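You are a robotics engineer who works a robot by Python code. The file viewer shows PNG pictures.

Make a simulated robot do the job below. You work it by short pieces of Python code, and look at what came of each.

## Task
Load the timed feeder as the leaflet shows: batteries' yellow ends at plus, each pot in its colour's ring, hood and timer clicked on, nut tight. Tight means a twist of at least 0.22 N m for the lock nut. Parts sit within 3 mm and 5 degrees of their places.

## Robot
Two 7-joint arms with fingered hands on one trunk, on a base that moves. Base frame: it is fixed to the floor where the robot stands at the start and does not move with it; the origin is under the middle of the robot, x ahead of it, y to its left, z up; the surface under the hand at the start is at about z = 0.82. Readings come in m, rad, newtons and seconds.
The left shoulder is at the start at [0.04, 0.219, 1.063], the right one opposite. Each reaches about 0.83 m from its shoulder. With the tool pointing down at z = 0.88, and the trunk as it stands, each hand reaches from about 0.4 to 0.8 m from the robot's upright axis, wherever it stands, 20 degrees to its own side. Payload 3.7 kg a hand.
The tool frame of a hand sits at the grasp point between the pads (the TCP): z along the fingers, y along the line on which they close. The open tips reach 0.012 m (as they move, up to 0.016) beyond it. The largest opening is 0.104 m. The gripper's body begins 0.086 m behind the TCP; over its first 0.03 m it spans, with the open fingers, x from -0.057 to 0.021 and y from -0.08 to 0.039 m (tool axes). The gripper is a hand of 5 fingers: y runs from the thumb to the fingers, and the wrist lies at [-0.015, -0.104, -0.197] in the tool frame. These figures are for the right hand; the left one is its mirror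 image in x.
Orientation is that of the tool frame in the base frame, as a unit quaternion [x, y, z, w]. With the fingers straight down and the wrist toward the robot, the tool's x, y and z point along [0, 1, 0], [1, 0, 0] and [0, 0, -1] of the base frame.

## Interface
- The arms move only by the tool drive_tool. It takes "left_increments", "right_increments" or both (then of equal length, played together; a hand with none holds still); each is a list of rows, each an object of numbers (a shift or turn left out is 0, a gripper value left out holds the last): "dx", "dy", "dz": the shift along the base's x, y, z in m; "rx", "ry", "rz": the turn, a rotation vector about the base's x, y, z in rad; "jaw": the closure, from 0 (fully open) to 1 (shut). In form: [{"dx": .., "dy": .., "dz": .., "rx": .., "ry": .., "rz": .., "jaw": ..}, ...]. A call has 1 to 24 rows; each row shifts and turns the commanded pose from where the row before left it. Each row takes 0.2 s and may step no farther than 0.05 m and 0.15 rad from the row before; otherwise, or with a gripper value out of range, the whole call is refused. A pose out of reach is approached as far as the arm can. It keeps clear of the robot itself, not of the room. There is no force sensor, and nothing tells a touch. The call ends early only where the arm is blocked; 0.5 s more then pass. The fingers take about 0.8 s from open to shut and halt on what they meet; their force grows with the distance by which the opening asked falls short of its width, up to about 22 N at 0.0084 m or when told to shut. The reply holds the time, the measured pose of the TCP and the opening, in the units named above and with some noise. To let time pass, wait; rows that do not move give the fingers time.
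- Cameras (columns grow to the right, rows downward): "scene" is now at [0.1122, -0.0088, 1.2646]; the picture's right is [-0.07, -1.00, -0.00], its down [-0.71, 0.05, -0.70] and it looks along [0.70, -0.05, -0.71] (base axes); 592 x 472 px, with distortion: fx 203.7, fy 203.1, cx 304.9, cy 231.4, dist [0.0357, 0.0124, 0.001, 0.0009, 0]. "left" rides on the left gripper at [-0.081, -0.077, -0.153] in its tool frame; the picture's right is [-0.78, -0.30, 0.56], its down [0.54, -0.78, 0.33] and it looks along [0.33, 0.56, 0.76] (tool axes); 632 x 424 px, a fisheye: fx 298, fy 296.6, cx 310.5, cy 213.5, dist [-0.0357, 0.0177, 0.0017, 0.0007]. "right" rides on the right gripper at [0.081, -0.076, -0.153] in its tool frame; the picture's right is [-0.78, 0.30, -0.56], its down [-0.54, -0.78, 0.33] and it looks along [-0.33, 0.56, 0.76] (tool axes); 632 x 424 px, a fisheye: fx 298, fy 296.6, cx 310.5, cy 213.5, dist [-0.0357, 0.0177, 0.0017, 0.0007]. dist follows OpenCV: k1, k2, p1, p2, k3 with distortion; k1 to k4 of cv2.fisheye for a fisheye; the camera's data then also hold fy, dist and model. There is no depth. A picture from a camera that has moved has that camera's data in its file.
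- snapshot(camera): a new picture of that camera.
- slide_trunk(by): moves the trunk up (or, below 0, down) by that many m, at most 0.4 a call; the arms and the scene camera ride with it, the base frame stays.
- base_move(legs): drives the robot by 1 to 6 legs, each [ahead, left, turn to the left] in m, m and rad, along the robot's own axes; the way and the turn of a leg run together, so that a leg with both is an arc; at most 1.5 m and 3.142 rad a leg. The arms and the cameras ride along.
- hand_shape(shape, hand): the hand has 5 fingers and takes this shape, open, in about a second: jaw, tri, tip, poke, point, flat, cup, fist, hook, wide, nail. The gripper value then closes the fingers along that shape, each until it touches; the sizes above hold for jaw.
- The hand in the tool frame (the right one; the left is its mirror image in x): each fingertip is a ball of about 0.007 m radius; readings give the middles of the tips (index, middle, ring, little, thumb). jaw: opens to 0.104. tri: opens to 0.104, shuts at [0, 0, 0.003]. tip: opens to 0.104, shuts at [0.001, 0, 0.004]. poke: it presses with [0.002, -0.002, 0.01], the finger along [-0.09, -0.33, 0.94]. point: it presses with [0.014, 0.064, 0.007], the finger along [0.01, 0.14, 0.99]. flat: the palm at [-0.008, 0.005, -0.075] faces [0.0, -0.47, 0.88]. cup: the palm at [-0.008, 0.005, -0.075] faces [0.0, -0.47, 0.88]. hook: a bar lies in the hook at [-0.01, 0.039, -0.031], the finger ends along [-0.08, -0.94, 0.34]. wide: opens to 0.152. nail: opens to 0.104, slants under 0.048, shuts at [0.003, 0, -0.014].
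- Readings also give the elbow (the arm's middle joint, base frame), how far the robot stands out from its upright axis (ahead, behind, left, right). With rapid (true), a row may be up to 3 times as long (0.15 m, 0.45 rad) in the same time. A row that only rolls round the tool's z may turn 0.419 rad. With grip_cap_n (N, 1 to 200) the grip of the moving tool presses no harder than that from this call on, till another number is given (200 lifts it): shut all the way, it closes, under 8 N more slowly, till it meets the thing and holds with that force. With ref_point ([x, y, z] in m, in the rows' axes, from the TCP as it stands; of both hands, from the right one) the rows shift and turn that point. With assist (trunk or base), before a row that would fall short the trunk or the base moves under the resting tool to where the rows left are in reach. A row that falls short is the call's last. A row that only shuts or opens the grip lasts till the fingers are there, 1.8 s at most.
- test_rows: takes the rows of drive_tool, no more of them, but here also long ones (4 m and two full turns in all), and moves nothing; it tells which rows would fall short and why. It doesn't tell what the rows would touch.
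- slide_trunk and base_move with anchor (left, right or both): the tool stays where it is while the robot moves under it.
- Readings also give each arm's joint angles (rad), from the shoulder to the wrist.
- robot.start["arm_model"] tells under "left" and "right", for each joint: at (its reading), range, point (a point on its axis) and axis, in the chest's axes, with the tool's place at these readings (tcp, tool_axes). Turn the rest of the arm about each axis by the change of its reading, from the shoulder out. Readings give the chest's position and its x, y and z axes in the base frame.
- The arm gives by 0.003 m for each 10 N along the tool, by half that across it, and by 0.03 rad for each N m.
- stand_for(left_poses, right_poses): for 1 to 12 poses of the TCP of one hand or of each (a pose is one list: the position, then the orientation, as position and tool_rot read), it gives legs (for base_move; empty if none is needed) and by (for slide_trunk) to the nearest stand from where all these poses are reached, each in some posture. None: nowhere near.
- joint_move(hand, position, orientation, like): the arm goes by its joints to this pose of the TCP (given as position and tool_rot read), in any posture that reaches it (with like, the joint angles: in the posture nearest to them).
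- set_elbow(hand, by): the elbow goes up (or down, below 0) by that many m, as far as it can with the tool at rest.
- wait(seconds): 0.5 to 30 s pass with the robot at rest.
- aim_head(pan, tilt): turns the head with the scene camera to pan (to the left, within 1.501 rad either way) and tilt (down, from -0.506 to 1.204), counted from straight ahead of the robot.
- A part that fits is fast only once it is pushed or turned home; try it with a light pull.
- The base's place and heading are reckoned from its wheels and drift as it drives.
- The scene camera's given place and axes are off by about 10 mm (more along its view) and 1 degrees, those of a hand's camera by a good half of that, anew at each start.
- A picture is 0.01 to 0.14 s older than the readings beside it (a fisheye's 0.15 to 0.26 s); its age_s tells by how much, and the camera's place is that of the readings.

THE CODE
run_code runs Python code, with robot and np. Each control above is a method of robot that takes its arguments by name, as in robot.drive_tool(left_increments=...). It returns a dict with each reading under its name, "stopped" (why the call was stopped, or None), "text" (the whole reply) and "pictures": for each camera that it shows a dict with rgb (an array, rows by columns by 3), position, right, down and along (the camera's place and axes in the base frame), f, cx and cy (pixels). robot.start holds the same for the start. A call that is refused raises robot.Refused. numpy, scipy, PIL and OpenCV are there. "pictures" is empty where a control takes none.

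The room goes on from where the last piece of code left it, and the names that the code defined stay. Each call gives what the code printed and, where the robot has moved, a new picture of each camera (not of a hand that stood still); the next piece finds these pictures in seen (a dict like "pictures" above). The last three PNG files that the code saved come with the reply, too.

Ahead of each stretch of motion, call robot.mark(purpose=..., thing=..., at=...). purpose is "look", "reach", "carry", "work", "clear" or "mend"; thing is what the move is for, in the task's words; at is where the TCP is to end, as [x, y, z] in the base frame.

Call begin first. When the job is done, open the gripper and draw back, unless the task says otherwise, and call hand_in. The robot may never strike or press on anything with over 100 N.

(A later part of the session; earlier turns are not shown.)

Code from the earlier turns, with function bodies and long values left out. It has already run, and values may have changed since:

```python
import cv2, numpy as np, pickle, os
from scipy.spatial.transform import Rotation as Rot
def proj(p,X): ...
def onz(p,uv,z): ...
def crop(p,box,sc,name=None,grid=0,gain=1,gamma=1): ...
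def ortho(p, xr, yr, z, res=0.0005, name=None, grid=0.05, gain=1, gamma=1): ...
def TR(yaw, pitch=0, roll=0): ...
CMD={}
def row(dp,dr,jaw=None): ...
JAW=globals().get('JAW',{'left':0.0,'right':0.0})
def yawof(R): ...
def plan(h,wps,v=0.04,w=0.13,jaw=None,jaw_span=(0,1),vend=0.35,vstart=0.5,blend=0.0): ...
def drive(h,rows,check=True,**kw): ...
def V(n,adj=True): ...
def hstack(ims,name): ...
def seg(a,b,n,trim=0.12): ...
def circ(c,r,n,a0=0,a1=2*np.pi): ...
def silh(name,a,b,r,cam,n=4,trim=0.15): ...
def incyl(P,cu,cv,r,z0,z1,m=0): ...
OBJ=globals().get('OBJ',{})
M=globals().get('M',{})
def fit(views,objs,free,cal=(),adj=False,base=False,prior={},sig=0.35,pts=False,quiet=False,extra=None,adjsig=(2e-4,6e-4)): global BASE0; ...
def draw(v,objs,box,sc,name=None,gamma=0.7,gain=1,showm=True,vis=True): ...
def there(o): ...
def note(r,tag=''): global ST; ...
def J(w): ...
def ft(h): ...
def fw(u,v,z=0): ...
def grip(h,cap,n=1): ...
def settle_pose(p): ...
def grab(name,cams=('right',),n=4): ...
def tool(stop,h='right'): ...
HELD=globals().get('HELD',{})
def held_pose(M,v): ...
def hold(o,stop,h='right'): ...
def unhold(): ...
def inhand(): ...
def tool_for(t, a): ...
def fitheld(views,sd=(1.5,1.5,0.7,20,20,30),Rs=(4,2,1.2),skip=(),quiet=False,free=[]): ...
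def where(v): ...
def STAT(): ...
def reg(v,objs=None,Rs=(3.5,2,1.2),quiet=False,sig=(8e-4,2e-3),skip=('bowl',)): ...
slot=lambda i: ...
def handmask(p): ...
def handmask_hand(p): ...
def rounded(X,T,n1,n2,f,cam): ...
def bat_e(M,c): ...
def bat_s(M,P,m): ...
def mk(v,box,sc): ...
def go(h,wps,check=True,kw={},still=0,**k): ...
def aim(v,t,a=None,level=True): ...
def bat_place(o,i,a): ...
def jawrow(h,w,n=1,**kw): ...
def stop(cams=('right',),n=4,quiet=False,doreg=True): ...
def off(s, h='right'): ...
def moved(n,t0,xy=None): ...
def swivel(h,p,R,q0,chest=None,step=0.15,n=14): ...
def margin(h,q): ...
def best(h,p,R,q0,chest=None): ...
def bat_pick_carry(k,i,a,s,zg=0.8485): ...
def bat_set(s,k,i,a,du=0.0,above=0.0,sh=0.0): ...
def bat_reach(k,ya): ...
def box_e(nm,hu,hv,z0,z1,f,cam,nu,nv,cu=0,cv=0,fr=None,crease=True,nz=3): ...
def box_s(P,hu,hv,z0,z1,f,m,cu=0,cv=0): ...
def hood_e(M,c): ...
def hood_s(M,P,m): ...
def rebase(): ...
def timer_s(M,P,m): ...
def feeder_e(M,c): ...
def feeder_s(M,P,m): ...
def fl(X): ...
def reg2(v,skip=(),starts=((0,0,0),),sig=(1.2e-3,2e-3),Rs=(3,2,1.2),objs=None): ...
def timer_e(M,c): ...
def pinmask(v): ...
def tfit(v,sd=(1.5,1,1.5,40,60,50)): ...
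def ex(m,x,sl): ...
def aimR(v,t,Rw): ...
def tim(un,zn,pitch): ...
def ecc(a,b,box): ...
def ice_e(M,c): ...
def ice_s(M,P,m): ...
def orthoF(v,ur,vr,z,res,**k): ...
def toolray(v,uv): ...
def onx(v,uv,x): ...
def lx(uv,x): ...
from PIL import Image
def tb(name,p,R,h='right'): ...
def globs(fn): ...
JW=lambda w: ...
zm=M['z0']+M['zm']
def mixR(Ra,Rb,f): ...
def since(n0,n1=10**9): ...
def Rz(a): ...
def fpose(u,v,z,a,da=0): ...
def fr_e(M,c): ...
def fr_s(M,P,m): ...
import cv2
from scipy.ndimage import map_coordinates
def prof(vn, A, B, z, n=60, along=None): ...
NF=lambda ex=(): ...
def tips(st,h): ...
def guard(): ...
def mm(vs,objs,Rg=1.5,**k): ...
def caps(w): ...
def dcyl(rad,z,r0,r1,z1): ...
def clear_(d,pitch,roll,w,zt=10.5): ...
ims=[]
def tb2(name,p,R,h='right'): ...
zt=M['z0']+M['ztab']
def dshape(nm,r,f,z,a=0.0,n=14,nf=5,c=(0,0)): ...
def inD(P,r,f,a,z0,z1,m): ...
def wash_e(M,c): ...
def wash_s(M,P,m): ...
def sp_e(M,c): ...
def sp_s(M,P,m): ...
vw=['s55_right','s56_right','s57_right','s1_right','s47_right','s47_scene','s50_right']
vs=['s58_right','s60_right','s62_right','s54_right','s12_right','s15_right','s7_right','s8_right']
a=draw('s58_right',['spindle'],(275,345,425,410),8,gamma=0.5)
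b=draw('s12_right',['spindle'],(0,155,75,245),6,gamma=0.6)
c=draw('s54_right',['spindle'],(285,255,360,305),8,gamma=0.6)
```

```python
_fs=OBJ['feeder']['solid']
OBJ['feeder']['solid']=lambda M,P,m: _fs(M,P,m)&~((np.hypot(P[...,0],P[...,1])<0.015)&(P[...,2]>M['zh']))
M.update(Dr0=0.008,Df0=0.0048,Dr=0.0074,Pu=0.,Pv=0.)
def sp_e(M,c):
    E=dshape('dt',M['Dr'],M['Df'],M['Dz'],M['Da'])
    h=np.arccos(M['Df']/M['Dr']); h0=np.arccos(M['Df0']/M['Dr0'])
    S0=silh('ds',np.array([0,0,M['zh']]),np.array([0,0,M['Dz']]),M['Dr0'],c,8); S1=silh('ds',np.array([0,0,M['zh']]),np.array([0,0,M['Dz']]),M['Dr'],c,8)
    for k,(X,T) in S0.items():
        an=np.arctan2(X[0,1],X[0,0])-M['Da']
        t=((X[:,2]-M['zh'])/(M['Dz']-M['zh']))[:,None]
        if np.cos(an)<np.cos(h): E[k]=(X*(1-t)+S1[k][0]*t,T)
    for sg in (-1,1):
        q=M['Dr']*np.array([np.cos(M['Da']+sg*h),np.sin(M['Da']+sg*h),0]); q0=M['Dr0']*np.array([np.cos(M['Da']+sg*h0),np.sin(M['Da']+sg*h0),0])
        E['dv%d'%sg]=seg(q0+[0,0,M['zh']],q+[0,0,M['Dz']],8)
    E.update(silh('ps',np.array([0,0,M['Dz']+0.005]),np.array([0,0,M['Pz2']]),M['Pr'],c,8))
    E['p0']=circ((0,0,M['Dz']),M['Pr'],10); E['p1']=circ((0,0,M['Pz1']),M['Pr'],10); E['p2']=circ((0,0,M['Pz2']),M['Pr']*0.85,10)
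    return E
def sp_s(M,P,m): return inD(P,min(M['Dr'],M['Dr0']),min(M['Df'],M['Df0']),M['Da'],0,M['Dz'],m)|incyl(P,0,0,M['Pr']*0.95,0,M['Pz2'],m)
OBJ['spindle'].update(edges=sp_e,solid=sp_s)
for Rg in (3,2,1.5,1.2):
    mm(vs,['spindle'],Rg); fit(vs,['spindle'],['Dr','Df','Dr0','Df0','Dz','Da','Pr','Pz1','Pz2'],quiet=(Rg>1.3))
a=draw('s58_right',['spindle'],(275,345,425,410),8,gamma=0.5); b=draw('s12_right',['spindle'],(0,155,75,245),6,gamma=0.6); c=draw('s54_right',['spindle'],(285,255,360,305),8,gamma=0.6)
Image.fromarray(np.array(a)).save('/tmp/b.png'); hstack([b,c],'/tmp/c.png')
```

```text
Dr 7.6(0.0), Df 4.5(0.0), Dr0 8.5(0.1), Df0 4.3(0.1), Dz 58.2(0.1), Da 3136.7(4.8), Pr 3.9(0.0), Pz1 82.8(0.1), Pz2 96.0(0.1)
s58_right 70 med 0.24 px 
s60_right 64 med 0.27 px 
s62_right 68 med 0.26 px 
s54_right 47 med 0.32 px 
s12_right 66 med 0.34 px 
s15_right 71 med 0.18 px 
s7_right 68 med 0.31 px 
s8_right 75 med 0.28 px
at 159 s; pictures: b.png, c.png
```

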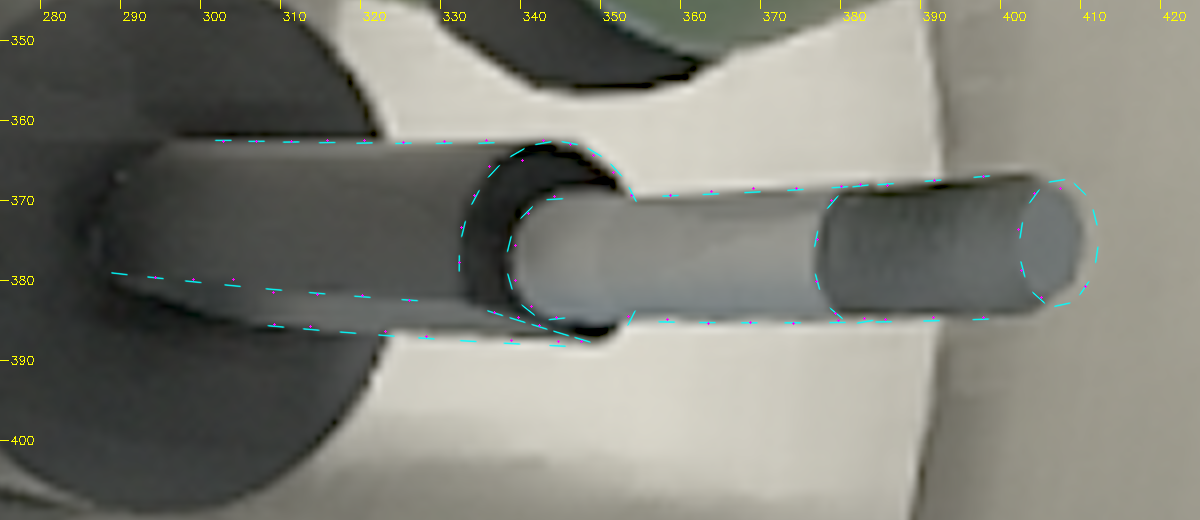

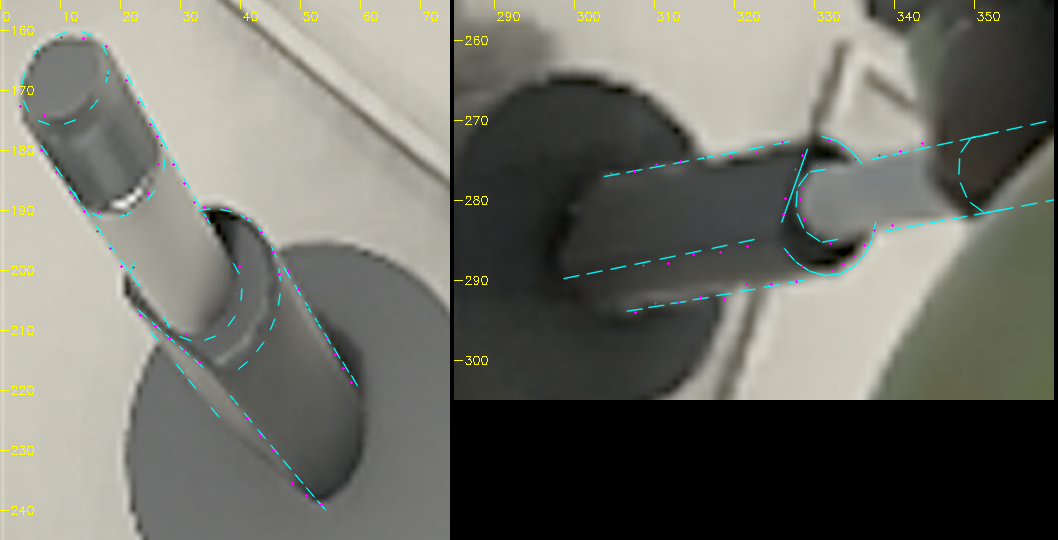

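```python
pc,Rc=CMD['right']
Rw=TR(-58); cw=np.array([M['Wx'],M['Wy'],zm])
pw=cw+np.array([0,0,0.06])-Rw.apply([-0.002,0,0])
wps=[(pc+np.array([0,0,0.02]),Rc),(pc+np.array([0.002,0,0.095]),Rc),(np.array([0.675,-0.20,0.96]),TR(-18,-2)),(np.array([0.775,-0.52,0.935]),TR(-50)),(pw,Rw)]
r=go('right',wps[:2],v=0.03,vend=1.0) if False else None
robot.mark(purpose='reach',thing='washer',at=list(pw))
r=go('right',wps,v=0.04,w=0.12,vstart=0.35)
r=robot.hand_shape(shape='tri',hand='right'); note(r); JAW['right']=0
s=stop(doreg=False); v=s+'_right'; reg(v,objs=NF()); print(s,off(s))
mm([v],['washer'],2)
draw(v,['washer','pnk'],(220,150,400,350),5,'/tmp/a.png');
```

```text
right t 163.8 pos [ 0.811  -0.5895  0.8894] yaw -57.8 err mm [0.7 0.4 0.4] rot mrad [2. 1. 3.] open 0.0452 q [ 1.48  0.54 -1.48  0.62  0.9  -1.26  1.2 ]

s63_right 111 med 0.27 px [-1.4 -0.2 -1.5  1.4  3.3  4.1]
s63 [-0.00017165  0.00032662 -0.00113434]
at 165 s; pictures: scene, right, a.png
```

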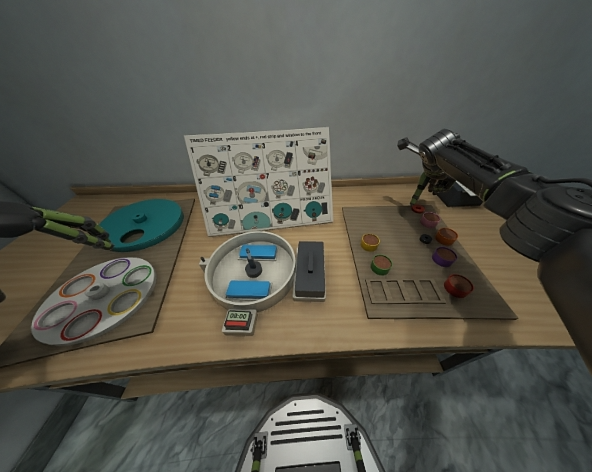

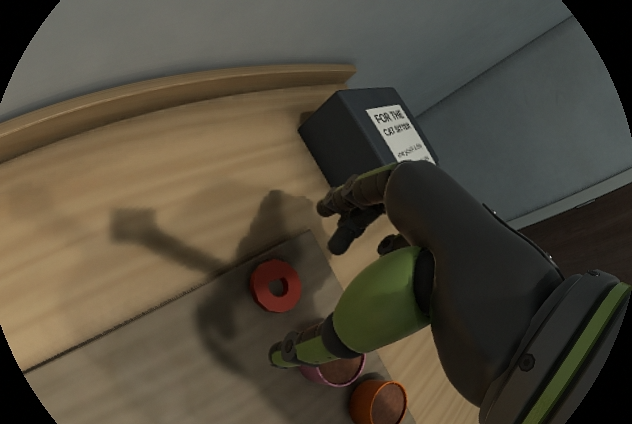

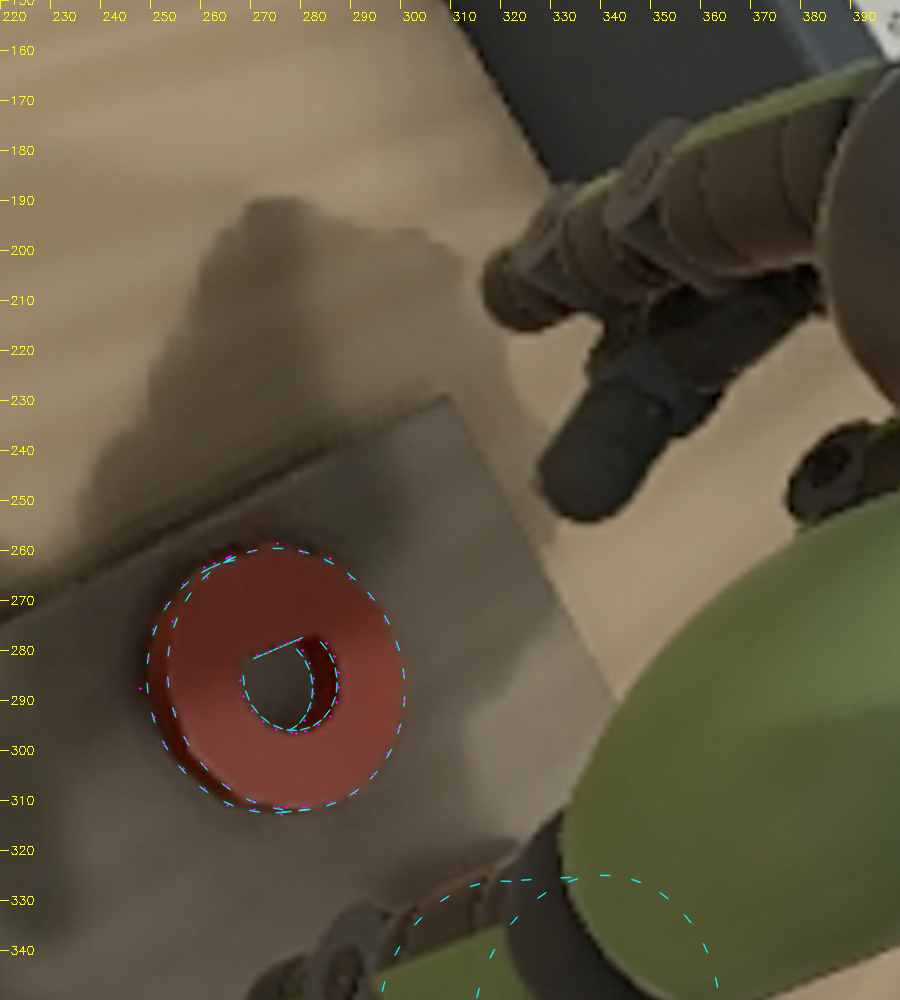

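```python
vw=['s55_right','s56_right','s57_right','s1_right','s47_right','s63_right']
mm(vw,['washer'],1.5); fit(vw,['washer'],['Wx','Wy','Wa','Wr','Wh','Wi','Wf'])
cw=np.array([M['Wx'],M['Wy'],zm])
pw=cw+np.array([0,0,0.0128])-Rw.apply([-0.002,-0.0003,0])-np.array([0,0.0005,-0.0005])
r=go('right',[(pw+np.array([0,0,0.02]),Rw),(pw,Rw)],v=0.012,jaw=J(0.052),jaw_span=(0,0.6),vend=0.25,still=2)
ft('right')
s=stop(doreg=False); v=s+'_right'; reg(v,objs=NF()); print(s,off(s))
mm([v],['washer'],2)
pv=V(v); Tp,Tr_=tool(s); Tr_=Tr_ if isinstance(Tr_,Rot) else Rot.from_matrix(Tr_)
print('washer in tool',Tr_.inv().apply(cw-Tp)*1000)
draw(v,['washer'],(250,200,390,350),6,'/tmp/a.png',gamma=0.55);
```

```text
Wx 808.6(0.0), Wy -591.0(0.1), Wa -163.3(17.4), Wr 20.3(0.0), Wh 7.8(0.1), Wi 8.3(0.1), Wf 4.9(0.1)
s55_right 69 med 0.22 px 
s56_right 69 med 0.17 px 
s57_right 70 med 0.23 px 
s1_right 73 med 0.24 px 
s47_right 53 med 0.21 px 
s63_right 71 med 0.21 px 
right t 166.4 pos [ 0.8111 -0.5898  0.8432] yaw -57.8 err mm [0.6 0.9 0.9] rot mrad [-2.  1.  3.] open 0.0511 q [ 1.4   0.5  -1.47  0.56  0.87 -1.18  1.23]
tips [[8.9, 32.3, 4.2], [-9.5, 32.9, 3.8], [-24.9, -7.4, -54.9], [-36.2, -7.6, -61.3], [0.2, -32.7, 3.1]]

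s64_right 111 med 0.20 px [-2.  -0.3 -1.5  0.1  2.5  2.6]
s64 [-0.00100775  0.00034826 -0.00063157]
washer in tool [-1.01769841  0.09501557 12.67240116]
at 166 s; pictures: scene, right, a.png
```

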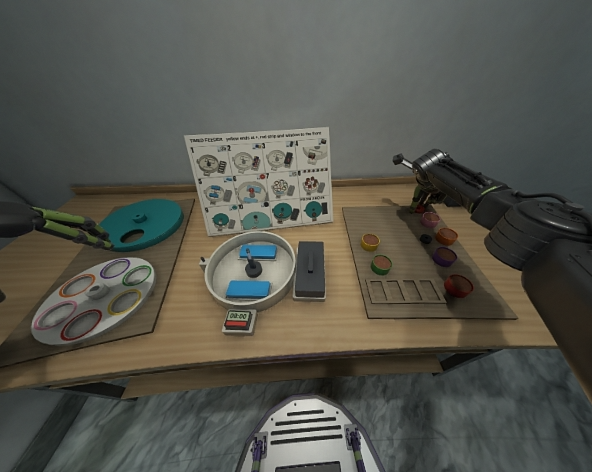

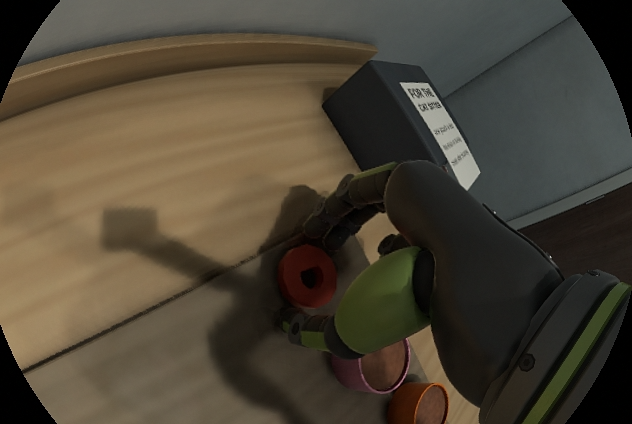

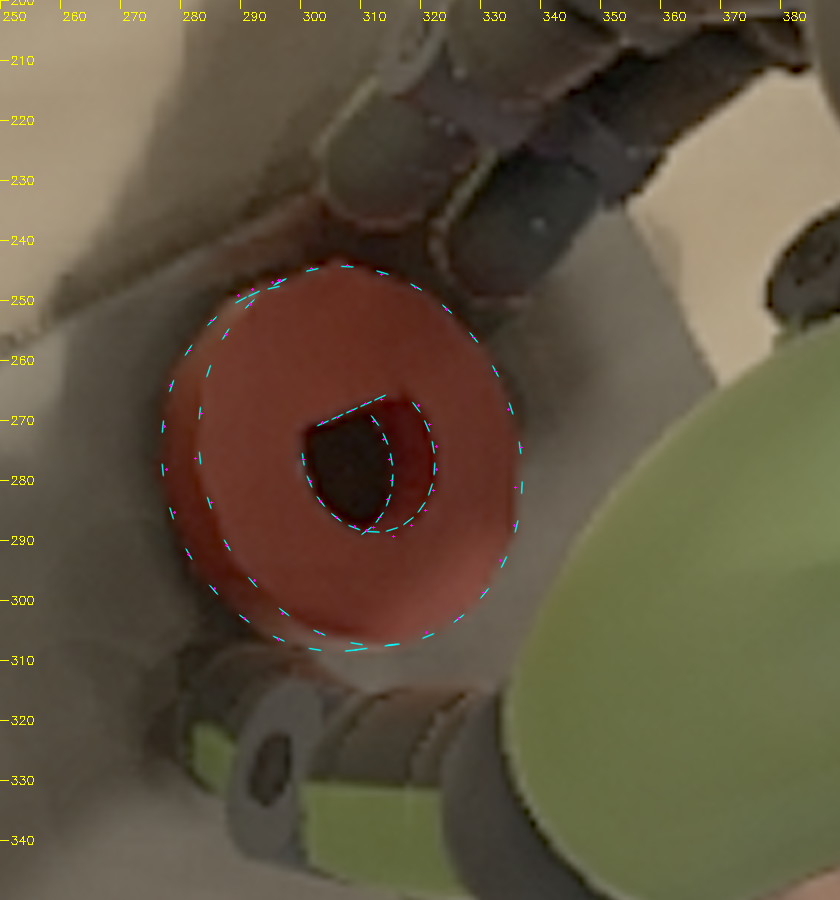

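```python
r=drive('right',[row([0,0,-0.0014],[0,0,0])])
r=grip('right',7)
sA=stop(doreg=False); reg(sA+'_right',objs=NF(['washer'])); print(off(sA))
robot.mark(purpose='carry',thing='washer',at=list(fw(0,0,0.03)))
pc,Rc=CMD['right']
r=go('right',[(pc+np.array([0,0,0.035]),Rc)],v=0.009,still=2)
ft('right')
hold('washer',sA)
sB=stop(doreg=False); reg(sB+'_right',objs=NF()); 
fitheld([sA+'_right'],sd=(1.5,1.5,0.7,30,30,80))
a=draw(sA+'_right',['held'],(255,210,365,340),6,gamma=0.55)
fitheld([sB+'_right'],sd=(1.5,1.5,1,60,60,80)); where(sB+'_right')
b=draw(sB+'_right',['held'],(255,210,365,340),6,gamma=0.55)
hstack([a,b],'/tmp/a.png')
```

```text
right t 166.9 pos [ 0.8116 -0.5901  0.8432] yaw -57.8 err mm [1.1 0.6 2.3] rot mrad [-2.  1.  3.] open 0.0512 q [ 1.4   0.5  -1.47  0.56  0.87 -1.18  1.22]
right t 168.4 pos [ 0.8116 -0.59    0.8432] yaw -57.8 err mm [1.1 0.7 2.3] rot mrad [-2.  1.  3.] open 0.036 q [ 1.4   0.5  -1.47  0.56  0.87 -1.18  1.22]
tips [[9.0, 24.6, 4.2], [-9.7, 24.8, 3.6], [-24.2, -7.2, -60.0], [-35.9, -7.5, -66.0], [-0.5, -26.4, 2.8]]

s65_right 48 med 0.26 px [-1.1  0.3 -0.5  0.3 -0.3 -0.2]
[0.00041935 0.00033855 0.00127654]
right t 170.2 pos [ 0.8115 -0.5915  0.8777] yaw -57.8 err mm [ 1.  -0.8  1.8] rot mrad [0. 0. 3.] open 0.0349 q [ 1.45  0.53 -1.45  0.62  0.87 -1.25  1.21]
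tips [[8.6, 23.0, 3.8], [-9.7, 24.8, 3.6], [-24.3, -4.8, -65.3], [-36.9, -4.7, -70.0], [-0.5, -26.4, 2.8]]
in hand [-2.3 -0.7 13.2]

s66_right 51 med 0.19 px [-0.6  0.6 -0.3  0.1  1.5  0.1]
hx 0.6(0.3), hy 0.8(0.3), hz -0.4(0.6), hrx -3.1(15.0), hry 8.4(13.1), hrz -13.6(52.1)
s65_right 56 med 0.28 px 
hx 0.9(0.4), hy 0.2(0.4), hz -0.2(0.7), hrx -10.5(15.8), hry 37.6(13.2), hrz 48.3(51.6)
s66_right 57 med 0.33 px 
held in feeder frame mm [ 278.  -537.2   37.4] yaw,pitch,roll deg [-6.55 -1.98  1.07]
at 170 s; pictures: scene, right, a.png
```

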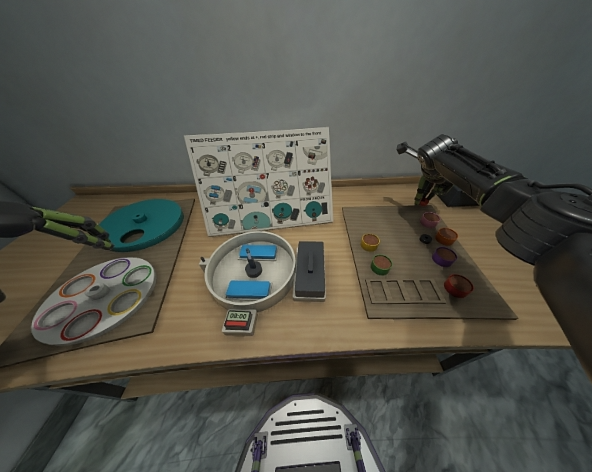

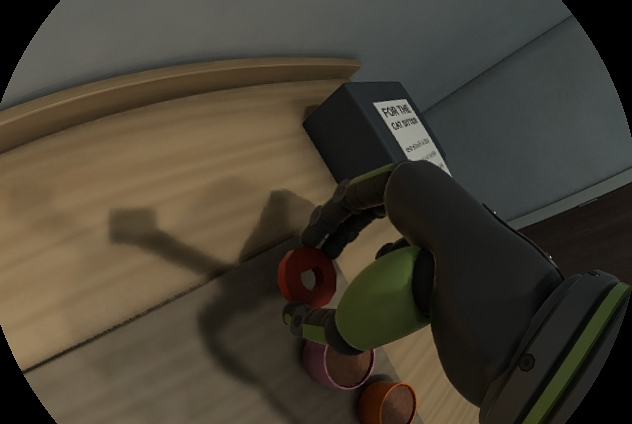

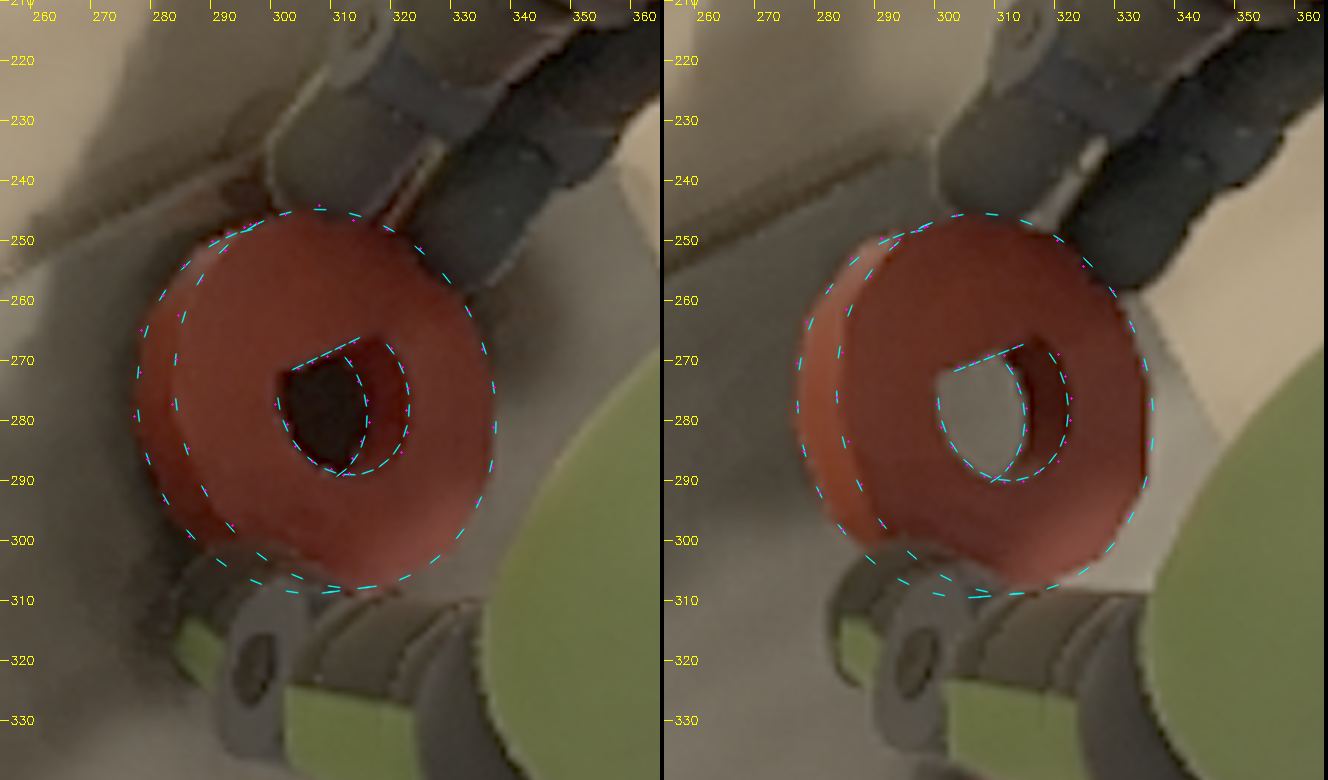

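```python
ims=[]
for vn in ['s63_right','s64_right','s65_right']:
    ims.append(ortho(V(vn),(0.7836,0.8336),(-0.616,-0.566),zm+0.0078,0.00011,grid=0.01,gamma=0.6))
pw_,Rw_=where('s66_right'); 
ims.append(ortho(V('s66_right'),(0.7836,0.8336),(-0.616,-0.566),pw_[2]+M['z0']+0.0078,0.00011,grid=0.01,gamma=0.6))
ims=[cv2.resize(i,(455,455)) for i in ims]
Image.fromarray(np.vstack([np.hstack(ims[:2]),np.hstack(ims[2:])])).save('/tmp/b.png')
def radprof(vn,c,z,rr,angs,ch=lambda g:g[...,0]-g[...,1]):
    p=V(vn); g=ch(p['rgb'].astype(float)); out=[]
    for a in angs:
        P=np.c_[c[0]+rr*np.cos(a),c[1]+rr*np.sin(a),np.full(len(rr),z)]
        uv=proj(p,P); y=map_coordinates(g,[uv[:,1],uv[:,0]],order=3)
        d=np.abs(np.gradient(y)); k=d.argmax(); w=np.clip(d-0.6*d[k],0,None)*(np.abs(rr-rr[k])<0.001); out.append((w*rr).sum()/w.sum())
    return np.array(out)
angs=np.radians(np.arange(-60,45,5))
for vn,c,z in [('s63_right',(M['Wx'],M['Wy']),zm+0.0078),('s64_right',(M['Wx'],M['Wy']),zm+0.0078),('s66_right',fw(*pw_)[:2],pw_[2]+M['z0']+0.0078)]:
    r_=radprof(vn,c,z,np.linspace(0.003,0.0105,76),angs,ch=lambda g:g[...,0]-0.5*g[...,1]-0.5*g[...,2])
    X=np.c_[r_*np.cos(angs),r_*np.sin(angs)]; sel=(angs>np.radians(-52))&(angs<np.radians(33))
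    k=np.polyfit(X[sel,1],X[sel,0],1); print(vn,'normal deg',-np.degrees(np.arctan(k[0])).round(1),'f',(k[1]*1000).round(2),'res',((X[:,0]-np.polyval(k,X[:,1]))*1000).round(1))
```

```text
held in feeder frame mm [ 278.  -537.2   37.4] yaw,pitch,roll deg [-6.55 -1.98  1.07]
s63_right normal deg -16.6 f 5.06 res [-1.4 -0.9 -0.6 -0.3 -0.   0.1  0.3  0.3  0.3  0.2  0.2  0.1  0.  -0.
 -0.1 -0.1 -0.1 -0.1 -0.1 -0.1 -0.4]
s64_right normal deg -14.1 f 4.91 res [-0.2 -0.1 -0.1 -0.1 -0.1 -0.1  0.   0.1  0.1  0.1  0.2  0.2  0.1  0.
 -0.  -0.1 -0.2 -0.1  0.  -0.1 -0.2]
s66_right normal deg -15.5 f 5.06 res [-0.1 -0.  -0.1 -0.1 -0.  -0.   0.   0.1  0.1  0.1  0.1  0.1 -0.  -0.
 -0.   0.   0.1 -0.  -0.2 -0.2 -0.5]
at 170 s; pictures: b.png
```

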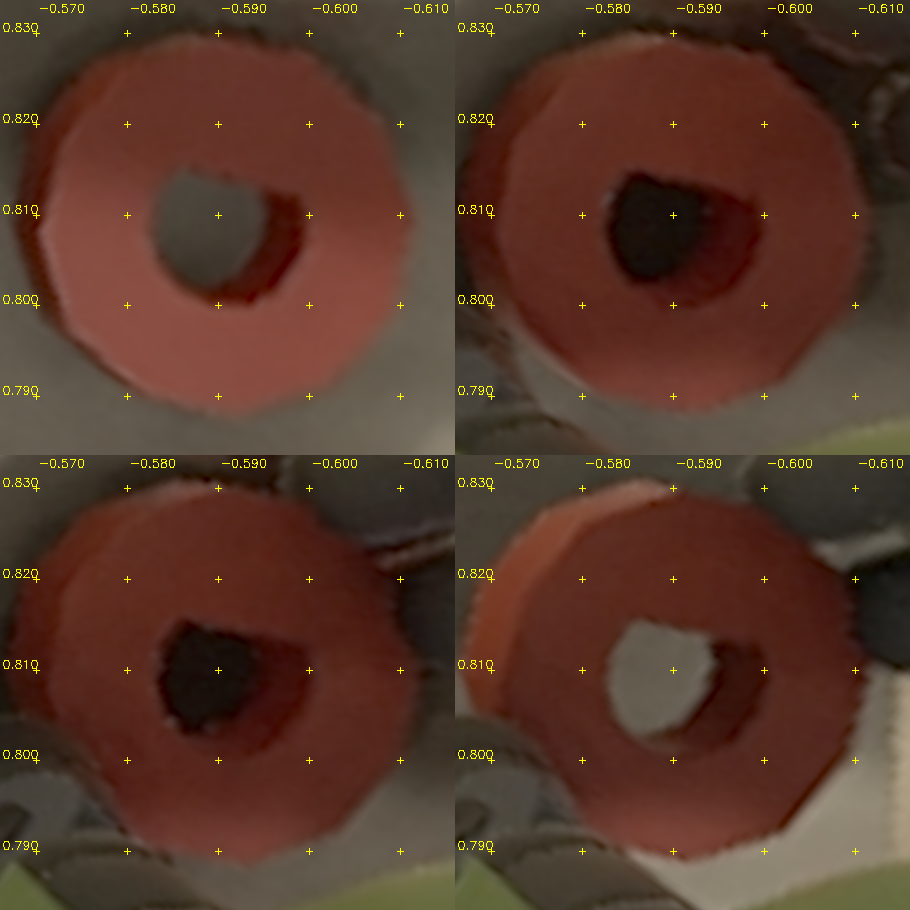

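```python
for vn,c,z,a0_,a1_ in [('s63_right',(M['Wx'],M['Wy']),zm+0.0078,-190,-20),('s64_right',(M['Wx'],M['Wy']),zm+0.0078,-200,-60),('s66_right',fw(*pw_)[:2],pw_[2]+M['z0']+0.0078,-200,-75),('s57_right',(M['Wx'],M['Wy']),zm+0.0078,60,260)]:
    angs=np.radians(np.arange(a0_,a1_,2.))
    r_=radprof(vn,c,z,np.linspace(0.0175,0.023,56),angs,ch=lambda g:g[...,0]-0.5*g[...,1]-0.5*g[...,2])
    for n in (12,14,16):
        A=np.c_[np.ones_like(angs),np.cos(angs),np.sin(angs),np.cos(2*angs),np.sin(2*angs),np.cos(n*angs),np.sin(n*angs)]
        k=np.linalg.lstsq(A,r_,rcond=None)[0]
        print(vn,n,'amp',np.round(np.hypot(k[5],k[6])*1000,2),'face normal',np.round((np.degrees(np.arctan2(k[6],k[5]))/n+180/n)%(360/n)-360/n,1),'mean r',np.round(r_.mean()*1000,2))
```

```text
s63_right 12 amp 0.29 face normal -11.5 mean r 20.16
s63_right 14 amp 0.01 face normal -15.9 mean r 20.16
s63_right 16 amp 0.05 face normal -7.5 mean r 20.16
s64_right 12 amp 0.24 face normal -12.3 mean r 20.04
s64_right 14 amp 0.14 face normal -4.1 mean r 20.04
s64_right 16 amp 0.07 face normal -1.6 mean r 20.04
s66_right 12 amp 0.23 face normal -19.0 mean r 20.04
s66_right 14 amp 0.42 face normal -5.8 mean r 20.04
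s66_right 16 amp 0.27 face normal -17.4 mean r 20.04
s57_right 12 amp 0.23 face normal -11.5 mean r 20.16
s57_right 14 amp 0.04 face normal -18.7 mean r 20.16
s57_right 16 amp 0.08 face normal -12.6 mean r 20.16
at 170 s; pictures: none, as the robot has not moved
```

```python
rebase()
t_,Rh=inhand(); print(t_*1000,Rh.as_euler('xyz',degrees=True))
HELD['R']=(Rh*Rot.from_euler('z',-2.4,degrees=True)).as_matrix()
print({k:M[k] for k in('hx','hy','hz','hrx','hry','hrz')})
t_,Rh=inhand()
pt,Rt=tool_for(fw(-0.0015,0,0.104),M['fa']+np.pi); print(pt,yawof(Rt) if 'yawof' in globals() else '')
yt=np.degrees(np.arctan2(*Rt.apply([0,1,0])[[1,0]])); print(yt)
Rt=TR(yt); pt=fw(-0.0015,0,0.104)-Rt.apply(t_)-np.array([0.0005,0.001,0.001])
wps=[(np.array([0.775,-0.535,0.925]),TR(-38)),(np.array([0.67,-0.35,0.955]),TR(28)),(np.array([0.605,-0.13,0.96]),TR(105)),(pt+np.array([0,0,0.008]),Rt),(pt,Rt)]
rows=plan('right',wps,v=0.04,w=0.14); print(len(rows))
r=go('right',wps,v=0.04,w=0.14,still=2)
s=stop(doreg=False); v=s+'_right'; reg(v,objs=NF())
fitheld([v],sd=(1.,1.,0.7,30,30,30)); where(v)
draw(v,['held','spindle'],(220,200,380,360),6,'/tmp/a.png',gamma=0.6);
```

```text
[-1.32064124 -0.46407388 12.98188674] [-178.8931566     1.99923116   44.35124791]
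{'hx': 0.0, 'hy': 0.0, 'hz': 0.0, 'hrx': 0.0, 'hry': 0.0, 'hrz': 0.0}
[ 0.58150789 -0.03014394  0.94391589] 131.14838369041053
131.14838369041053
26
right t 176.7 pos [ 0.5825 -0.029   0.9442] yaw 131.6 err mm [1.  1.9 1.2] rot mrad [5. 4. 8.] open 0.0344 q [ 1.51 -0.06 -1.37  0.93  2.03 -1.52 -1.3 ]

s67_right 436 med 0.24 px [ 0.5 -1.9 -0.3 -1.1  2.5  6. ]
hx -0.3(0.3), hy -0.2(0.3), hz -0.0(0.5), hrx 3.1(13.4), hry -15.1(11.0), hrz -3.3(27.7)
s67_right 56 med 0.25 px 
held in feeder frame mm [ -1.9  -1.1 103.8] yaw,pitch,roll deg [-179.01   -1.62    0.58]
at 177 s; pictures: scene, right, a.png
```

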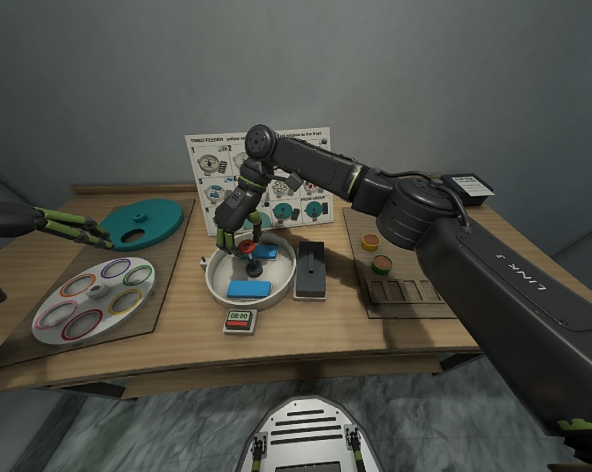

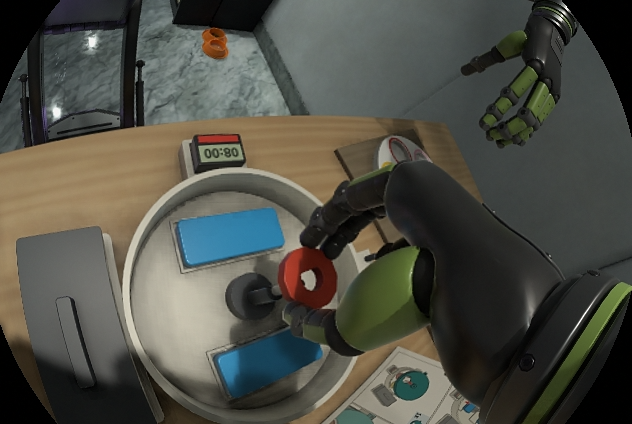

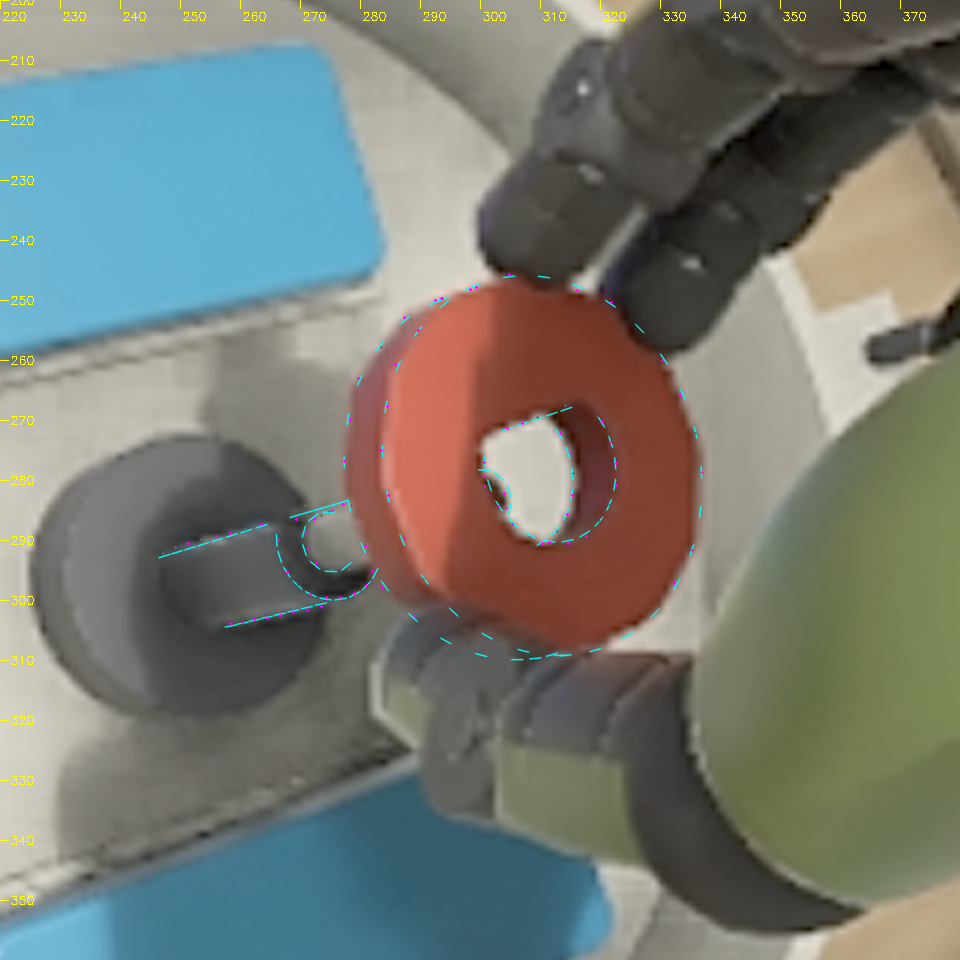

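```python
pa,Ra=aim(v,fw(-0.0003,0,0.0615),M['fa']+np.pi,level=True)
pc,Rc=CMD['right']; print((pa-pc)*1000,(Ra*Rc.inv()).as_rotvec())
pm=pa+np.array([-0.001,0,0.028])
r=go('right',[(pm,Ra),(pa,Ra)],v=0.009,still=2)
s=stop(cams=('right','scene'),doreg=False); v=s+'_right'; reg(v,objs=NF())
fitheld([v],sd=(1.,1.,0.7,30,30,30)); where(v)
draw(v,['held','spindle'],(250,220,360,330),9,'/tmp/a.png',gamma=0.6);
```

```text
[  1.35332462   0.90436263 -42.32593741] [ 0.00750987 -0.02907773 -0.01735857]
right t 178.6 pos [ 0.5828 -0.0298  0.9009] yaw 130.4 err mm [-0.   0.2  0.2] rot mrad [-3. -1.  4.] open 0.0344 q [ 1.47 -0.04 -1.47  0.98  2.03 -1.4  -1.32]

s68_right 394 med 0.22 px [ 0.2 -0.3 -0.5  1.4  2.3  6.4]
hx -0.1(0.3), hy -0.4(0.3), hz -0.2(0.5), hrx 15.3(13.6), hry -11.3(11.6), hrz 2.2(27.3)
s68_right 47 med 0.24 px 
held in feeder frame mm [-0.6  0.1 61. ] yaw,pitch,roll deg [179.53   0.62   0.75]
at 179 s; pictures: scene, right, a.png
```

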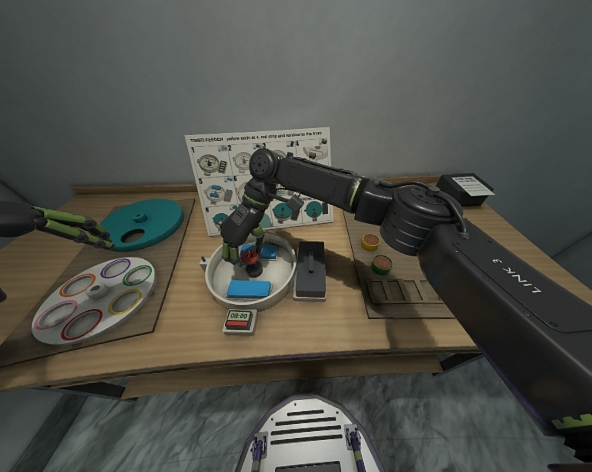

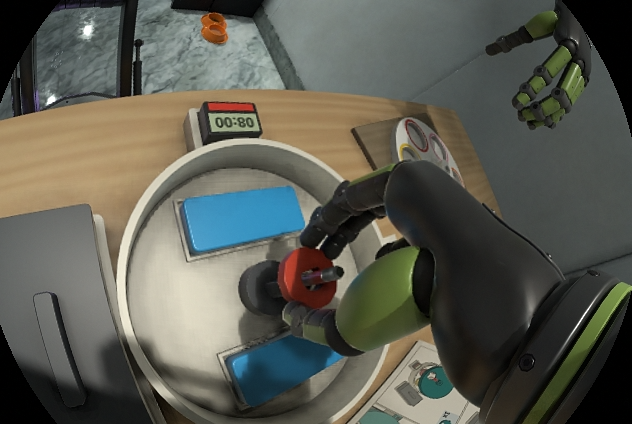

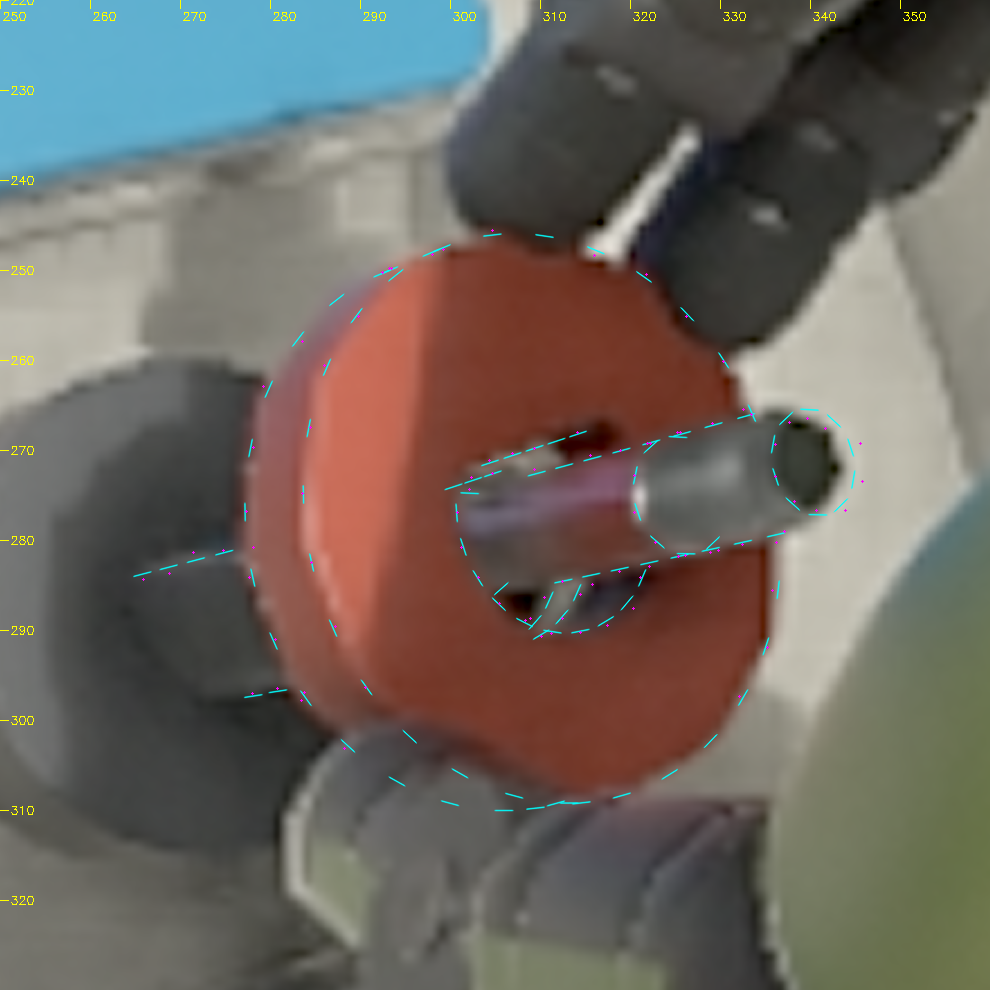

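```python
pc,Rc=CMD['right']
robot.mark(purpose='carry',thing='washer',at=list(fw(0,0,0.03)))
r=go('right',[(pc+np.array([0.0004,-0.0001,-0.007]),Rc)],v=0.0025,still=2)
s=stop(doreg=False); v=s+'_right'; reg(v,objs=NF())
fitheld([v],sd=(1.,1.,1.5,50,50,30)); where(v)
draw(v,['held','spindle'],(250,220,360,330),9,'/tmp/a.png',gamma=0.6);
```

```text
right t 179.9 pos [ 0.5835 -0.0284  0.8935] yaw 130.4 err mm [ 0.3  1.7 -0.2] rot mrad [-3. -1.  4.] open 0.0345 q [ 1.46 -0.04 -1.47  0.97  2.02 -1.4  -1.33]

s69_right 395 med 0.22 px [ 0.9 -1.5  0.1  1.2  2.8  7.1]
hx 0.2(0.4), hy -0.5(0.4), hz -0.2(0.7), hrx 15.3(16.8), hry 7.2(13.7), hrz -10.0(27.1)
s69_right 44 med 0.24 px 
held in feeder frame mm [-0.1 -0.5 53.7] yaw,pitch,roll deg [-1.7979e+02 -1.0000e-01  1.5100e+00]
at 180 s; pictures: scene, right, a.png
```

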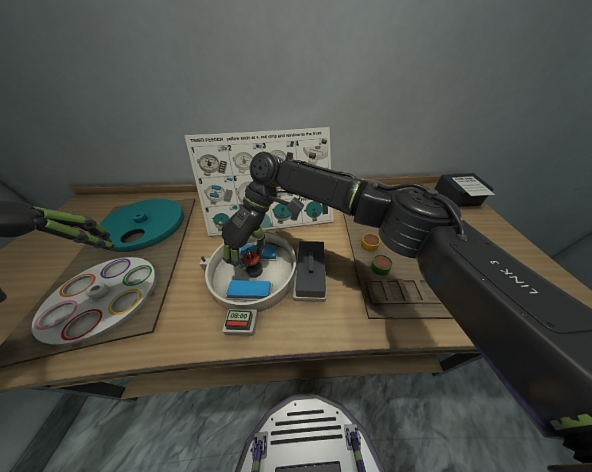

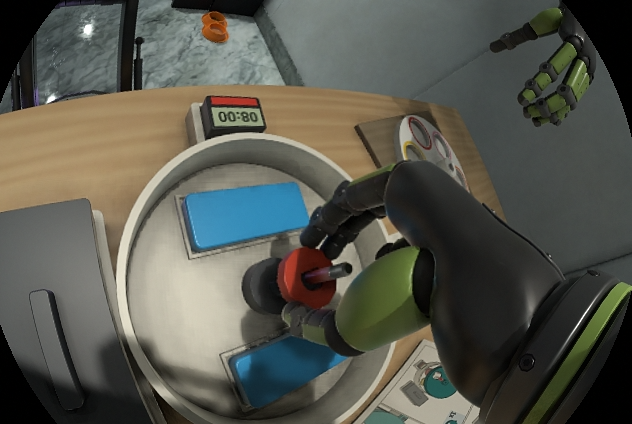

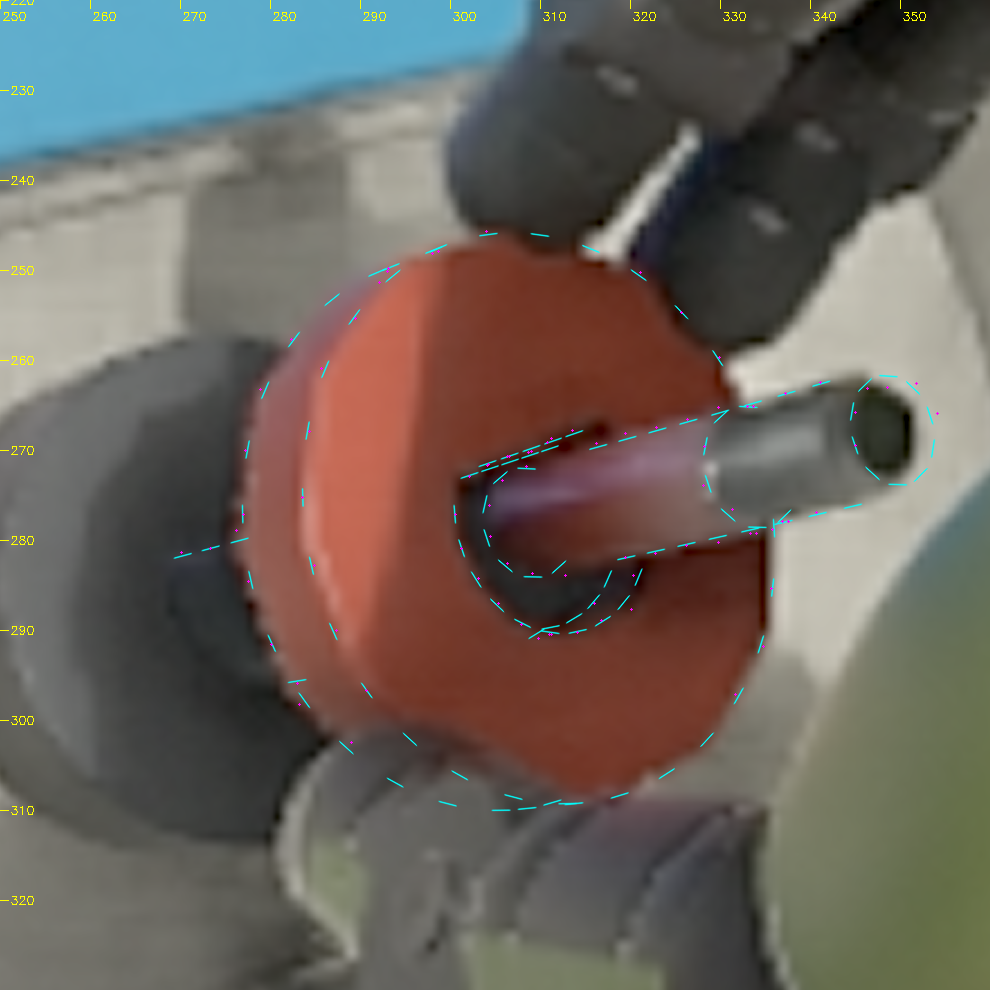

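```python
pc,Rc=CMD['right']
r=go('right',[(pc+np.array([0,0.0002,-0.0368]),Rc)],v=0.008,still=2)
s=stop(doreg=False); v=s+'_right'; reg(v,objs=NF())
fitheld([v],sd=(1.,1.,1.5,50,50,30)); where(v)
draw(v,['held','spindle','feeder'],(250,220,400,330),7,'/tmp/a.png',gamma=0.6);
```

```text
right t 181.9 pos [ 0.5835 -0.029   0.858 ] yaw 130.4 err mm [0.3 0.9 1.1] rot mrad [-3. -1.  4.] open 0.0366 q [ 1.4  -0.04 -1.48  0.95  1.98 -1.36 -1.37]

s70_right 348 med 0.23 px [ 0.2 -1.1  0.   1.4  1.4  6.4]
hx 0.3(0.4), hy -0.7(0.4), hz -0.5(0.8), hrx 0.5(18.2), hry 0.4(14.6), hrz 6.9(27.5)
s70_right 42 med 0.21 px 
held in feeder frame mm [-0.2 -0.4 18.5] yaw,pitch,roll deg [179.26  -0.42   0.62]
at 182 s; pictures: scene, right, a.png
```

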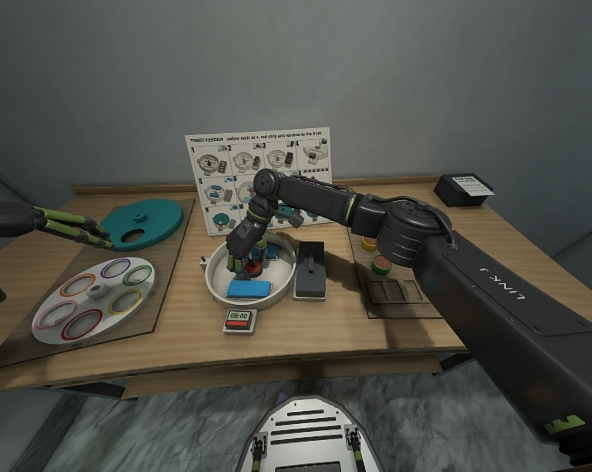

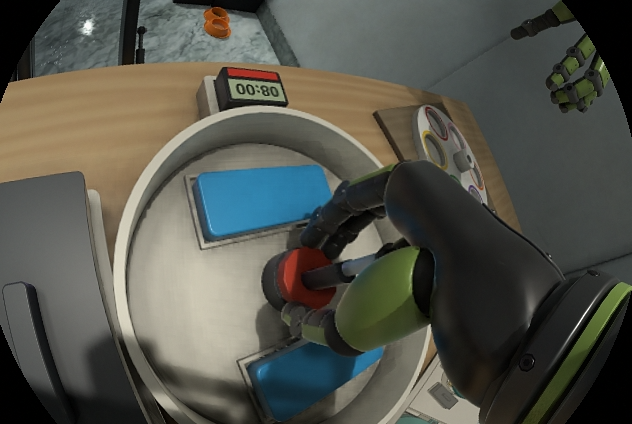

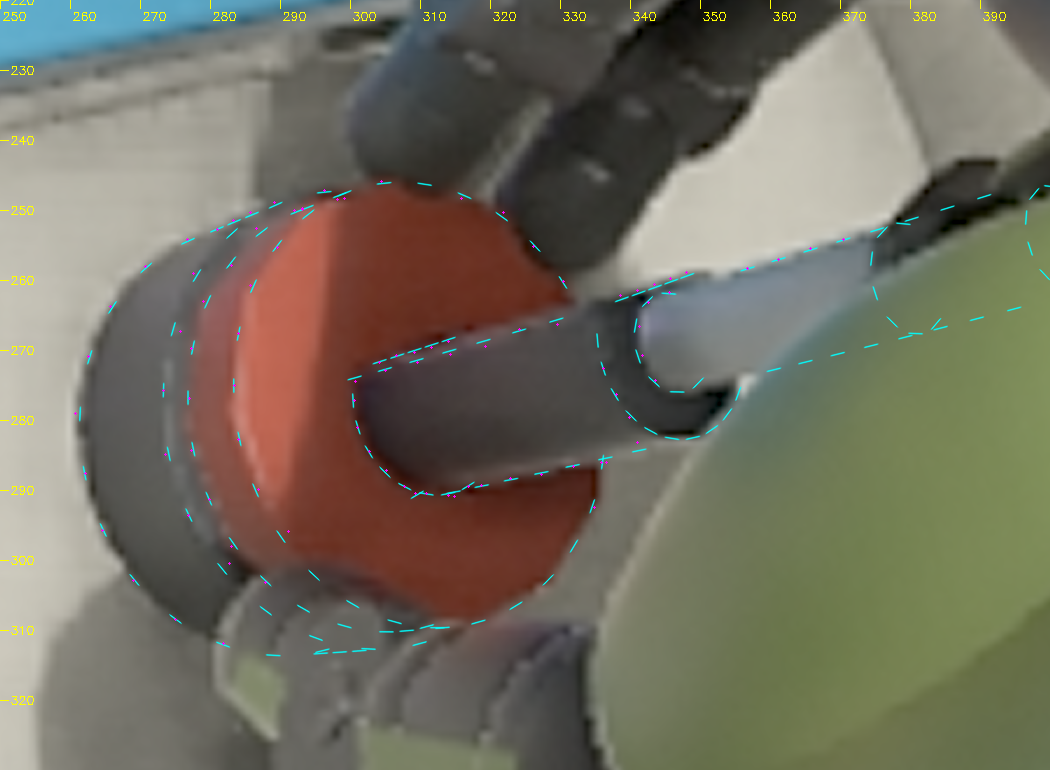

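```python
grab('s70',cams=('left','scene'))
crop(V('s70_left'),(0,0,632,424),2,'/tmp/a.png')
a=crop(V('s52_right'),(300,0,500,210),3); b=crop(V('s54_right'),(270,15,470,225),3); hstack([a,b],'/tmp/b.png')
crop(V('s70_scene'),(20,190,200,350),6,'/tmp/c.png');
```

```text
at 182 s; pictures: a.png, b.png, c.png
```

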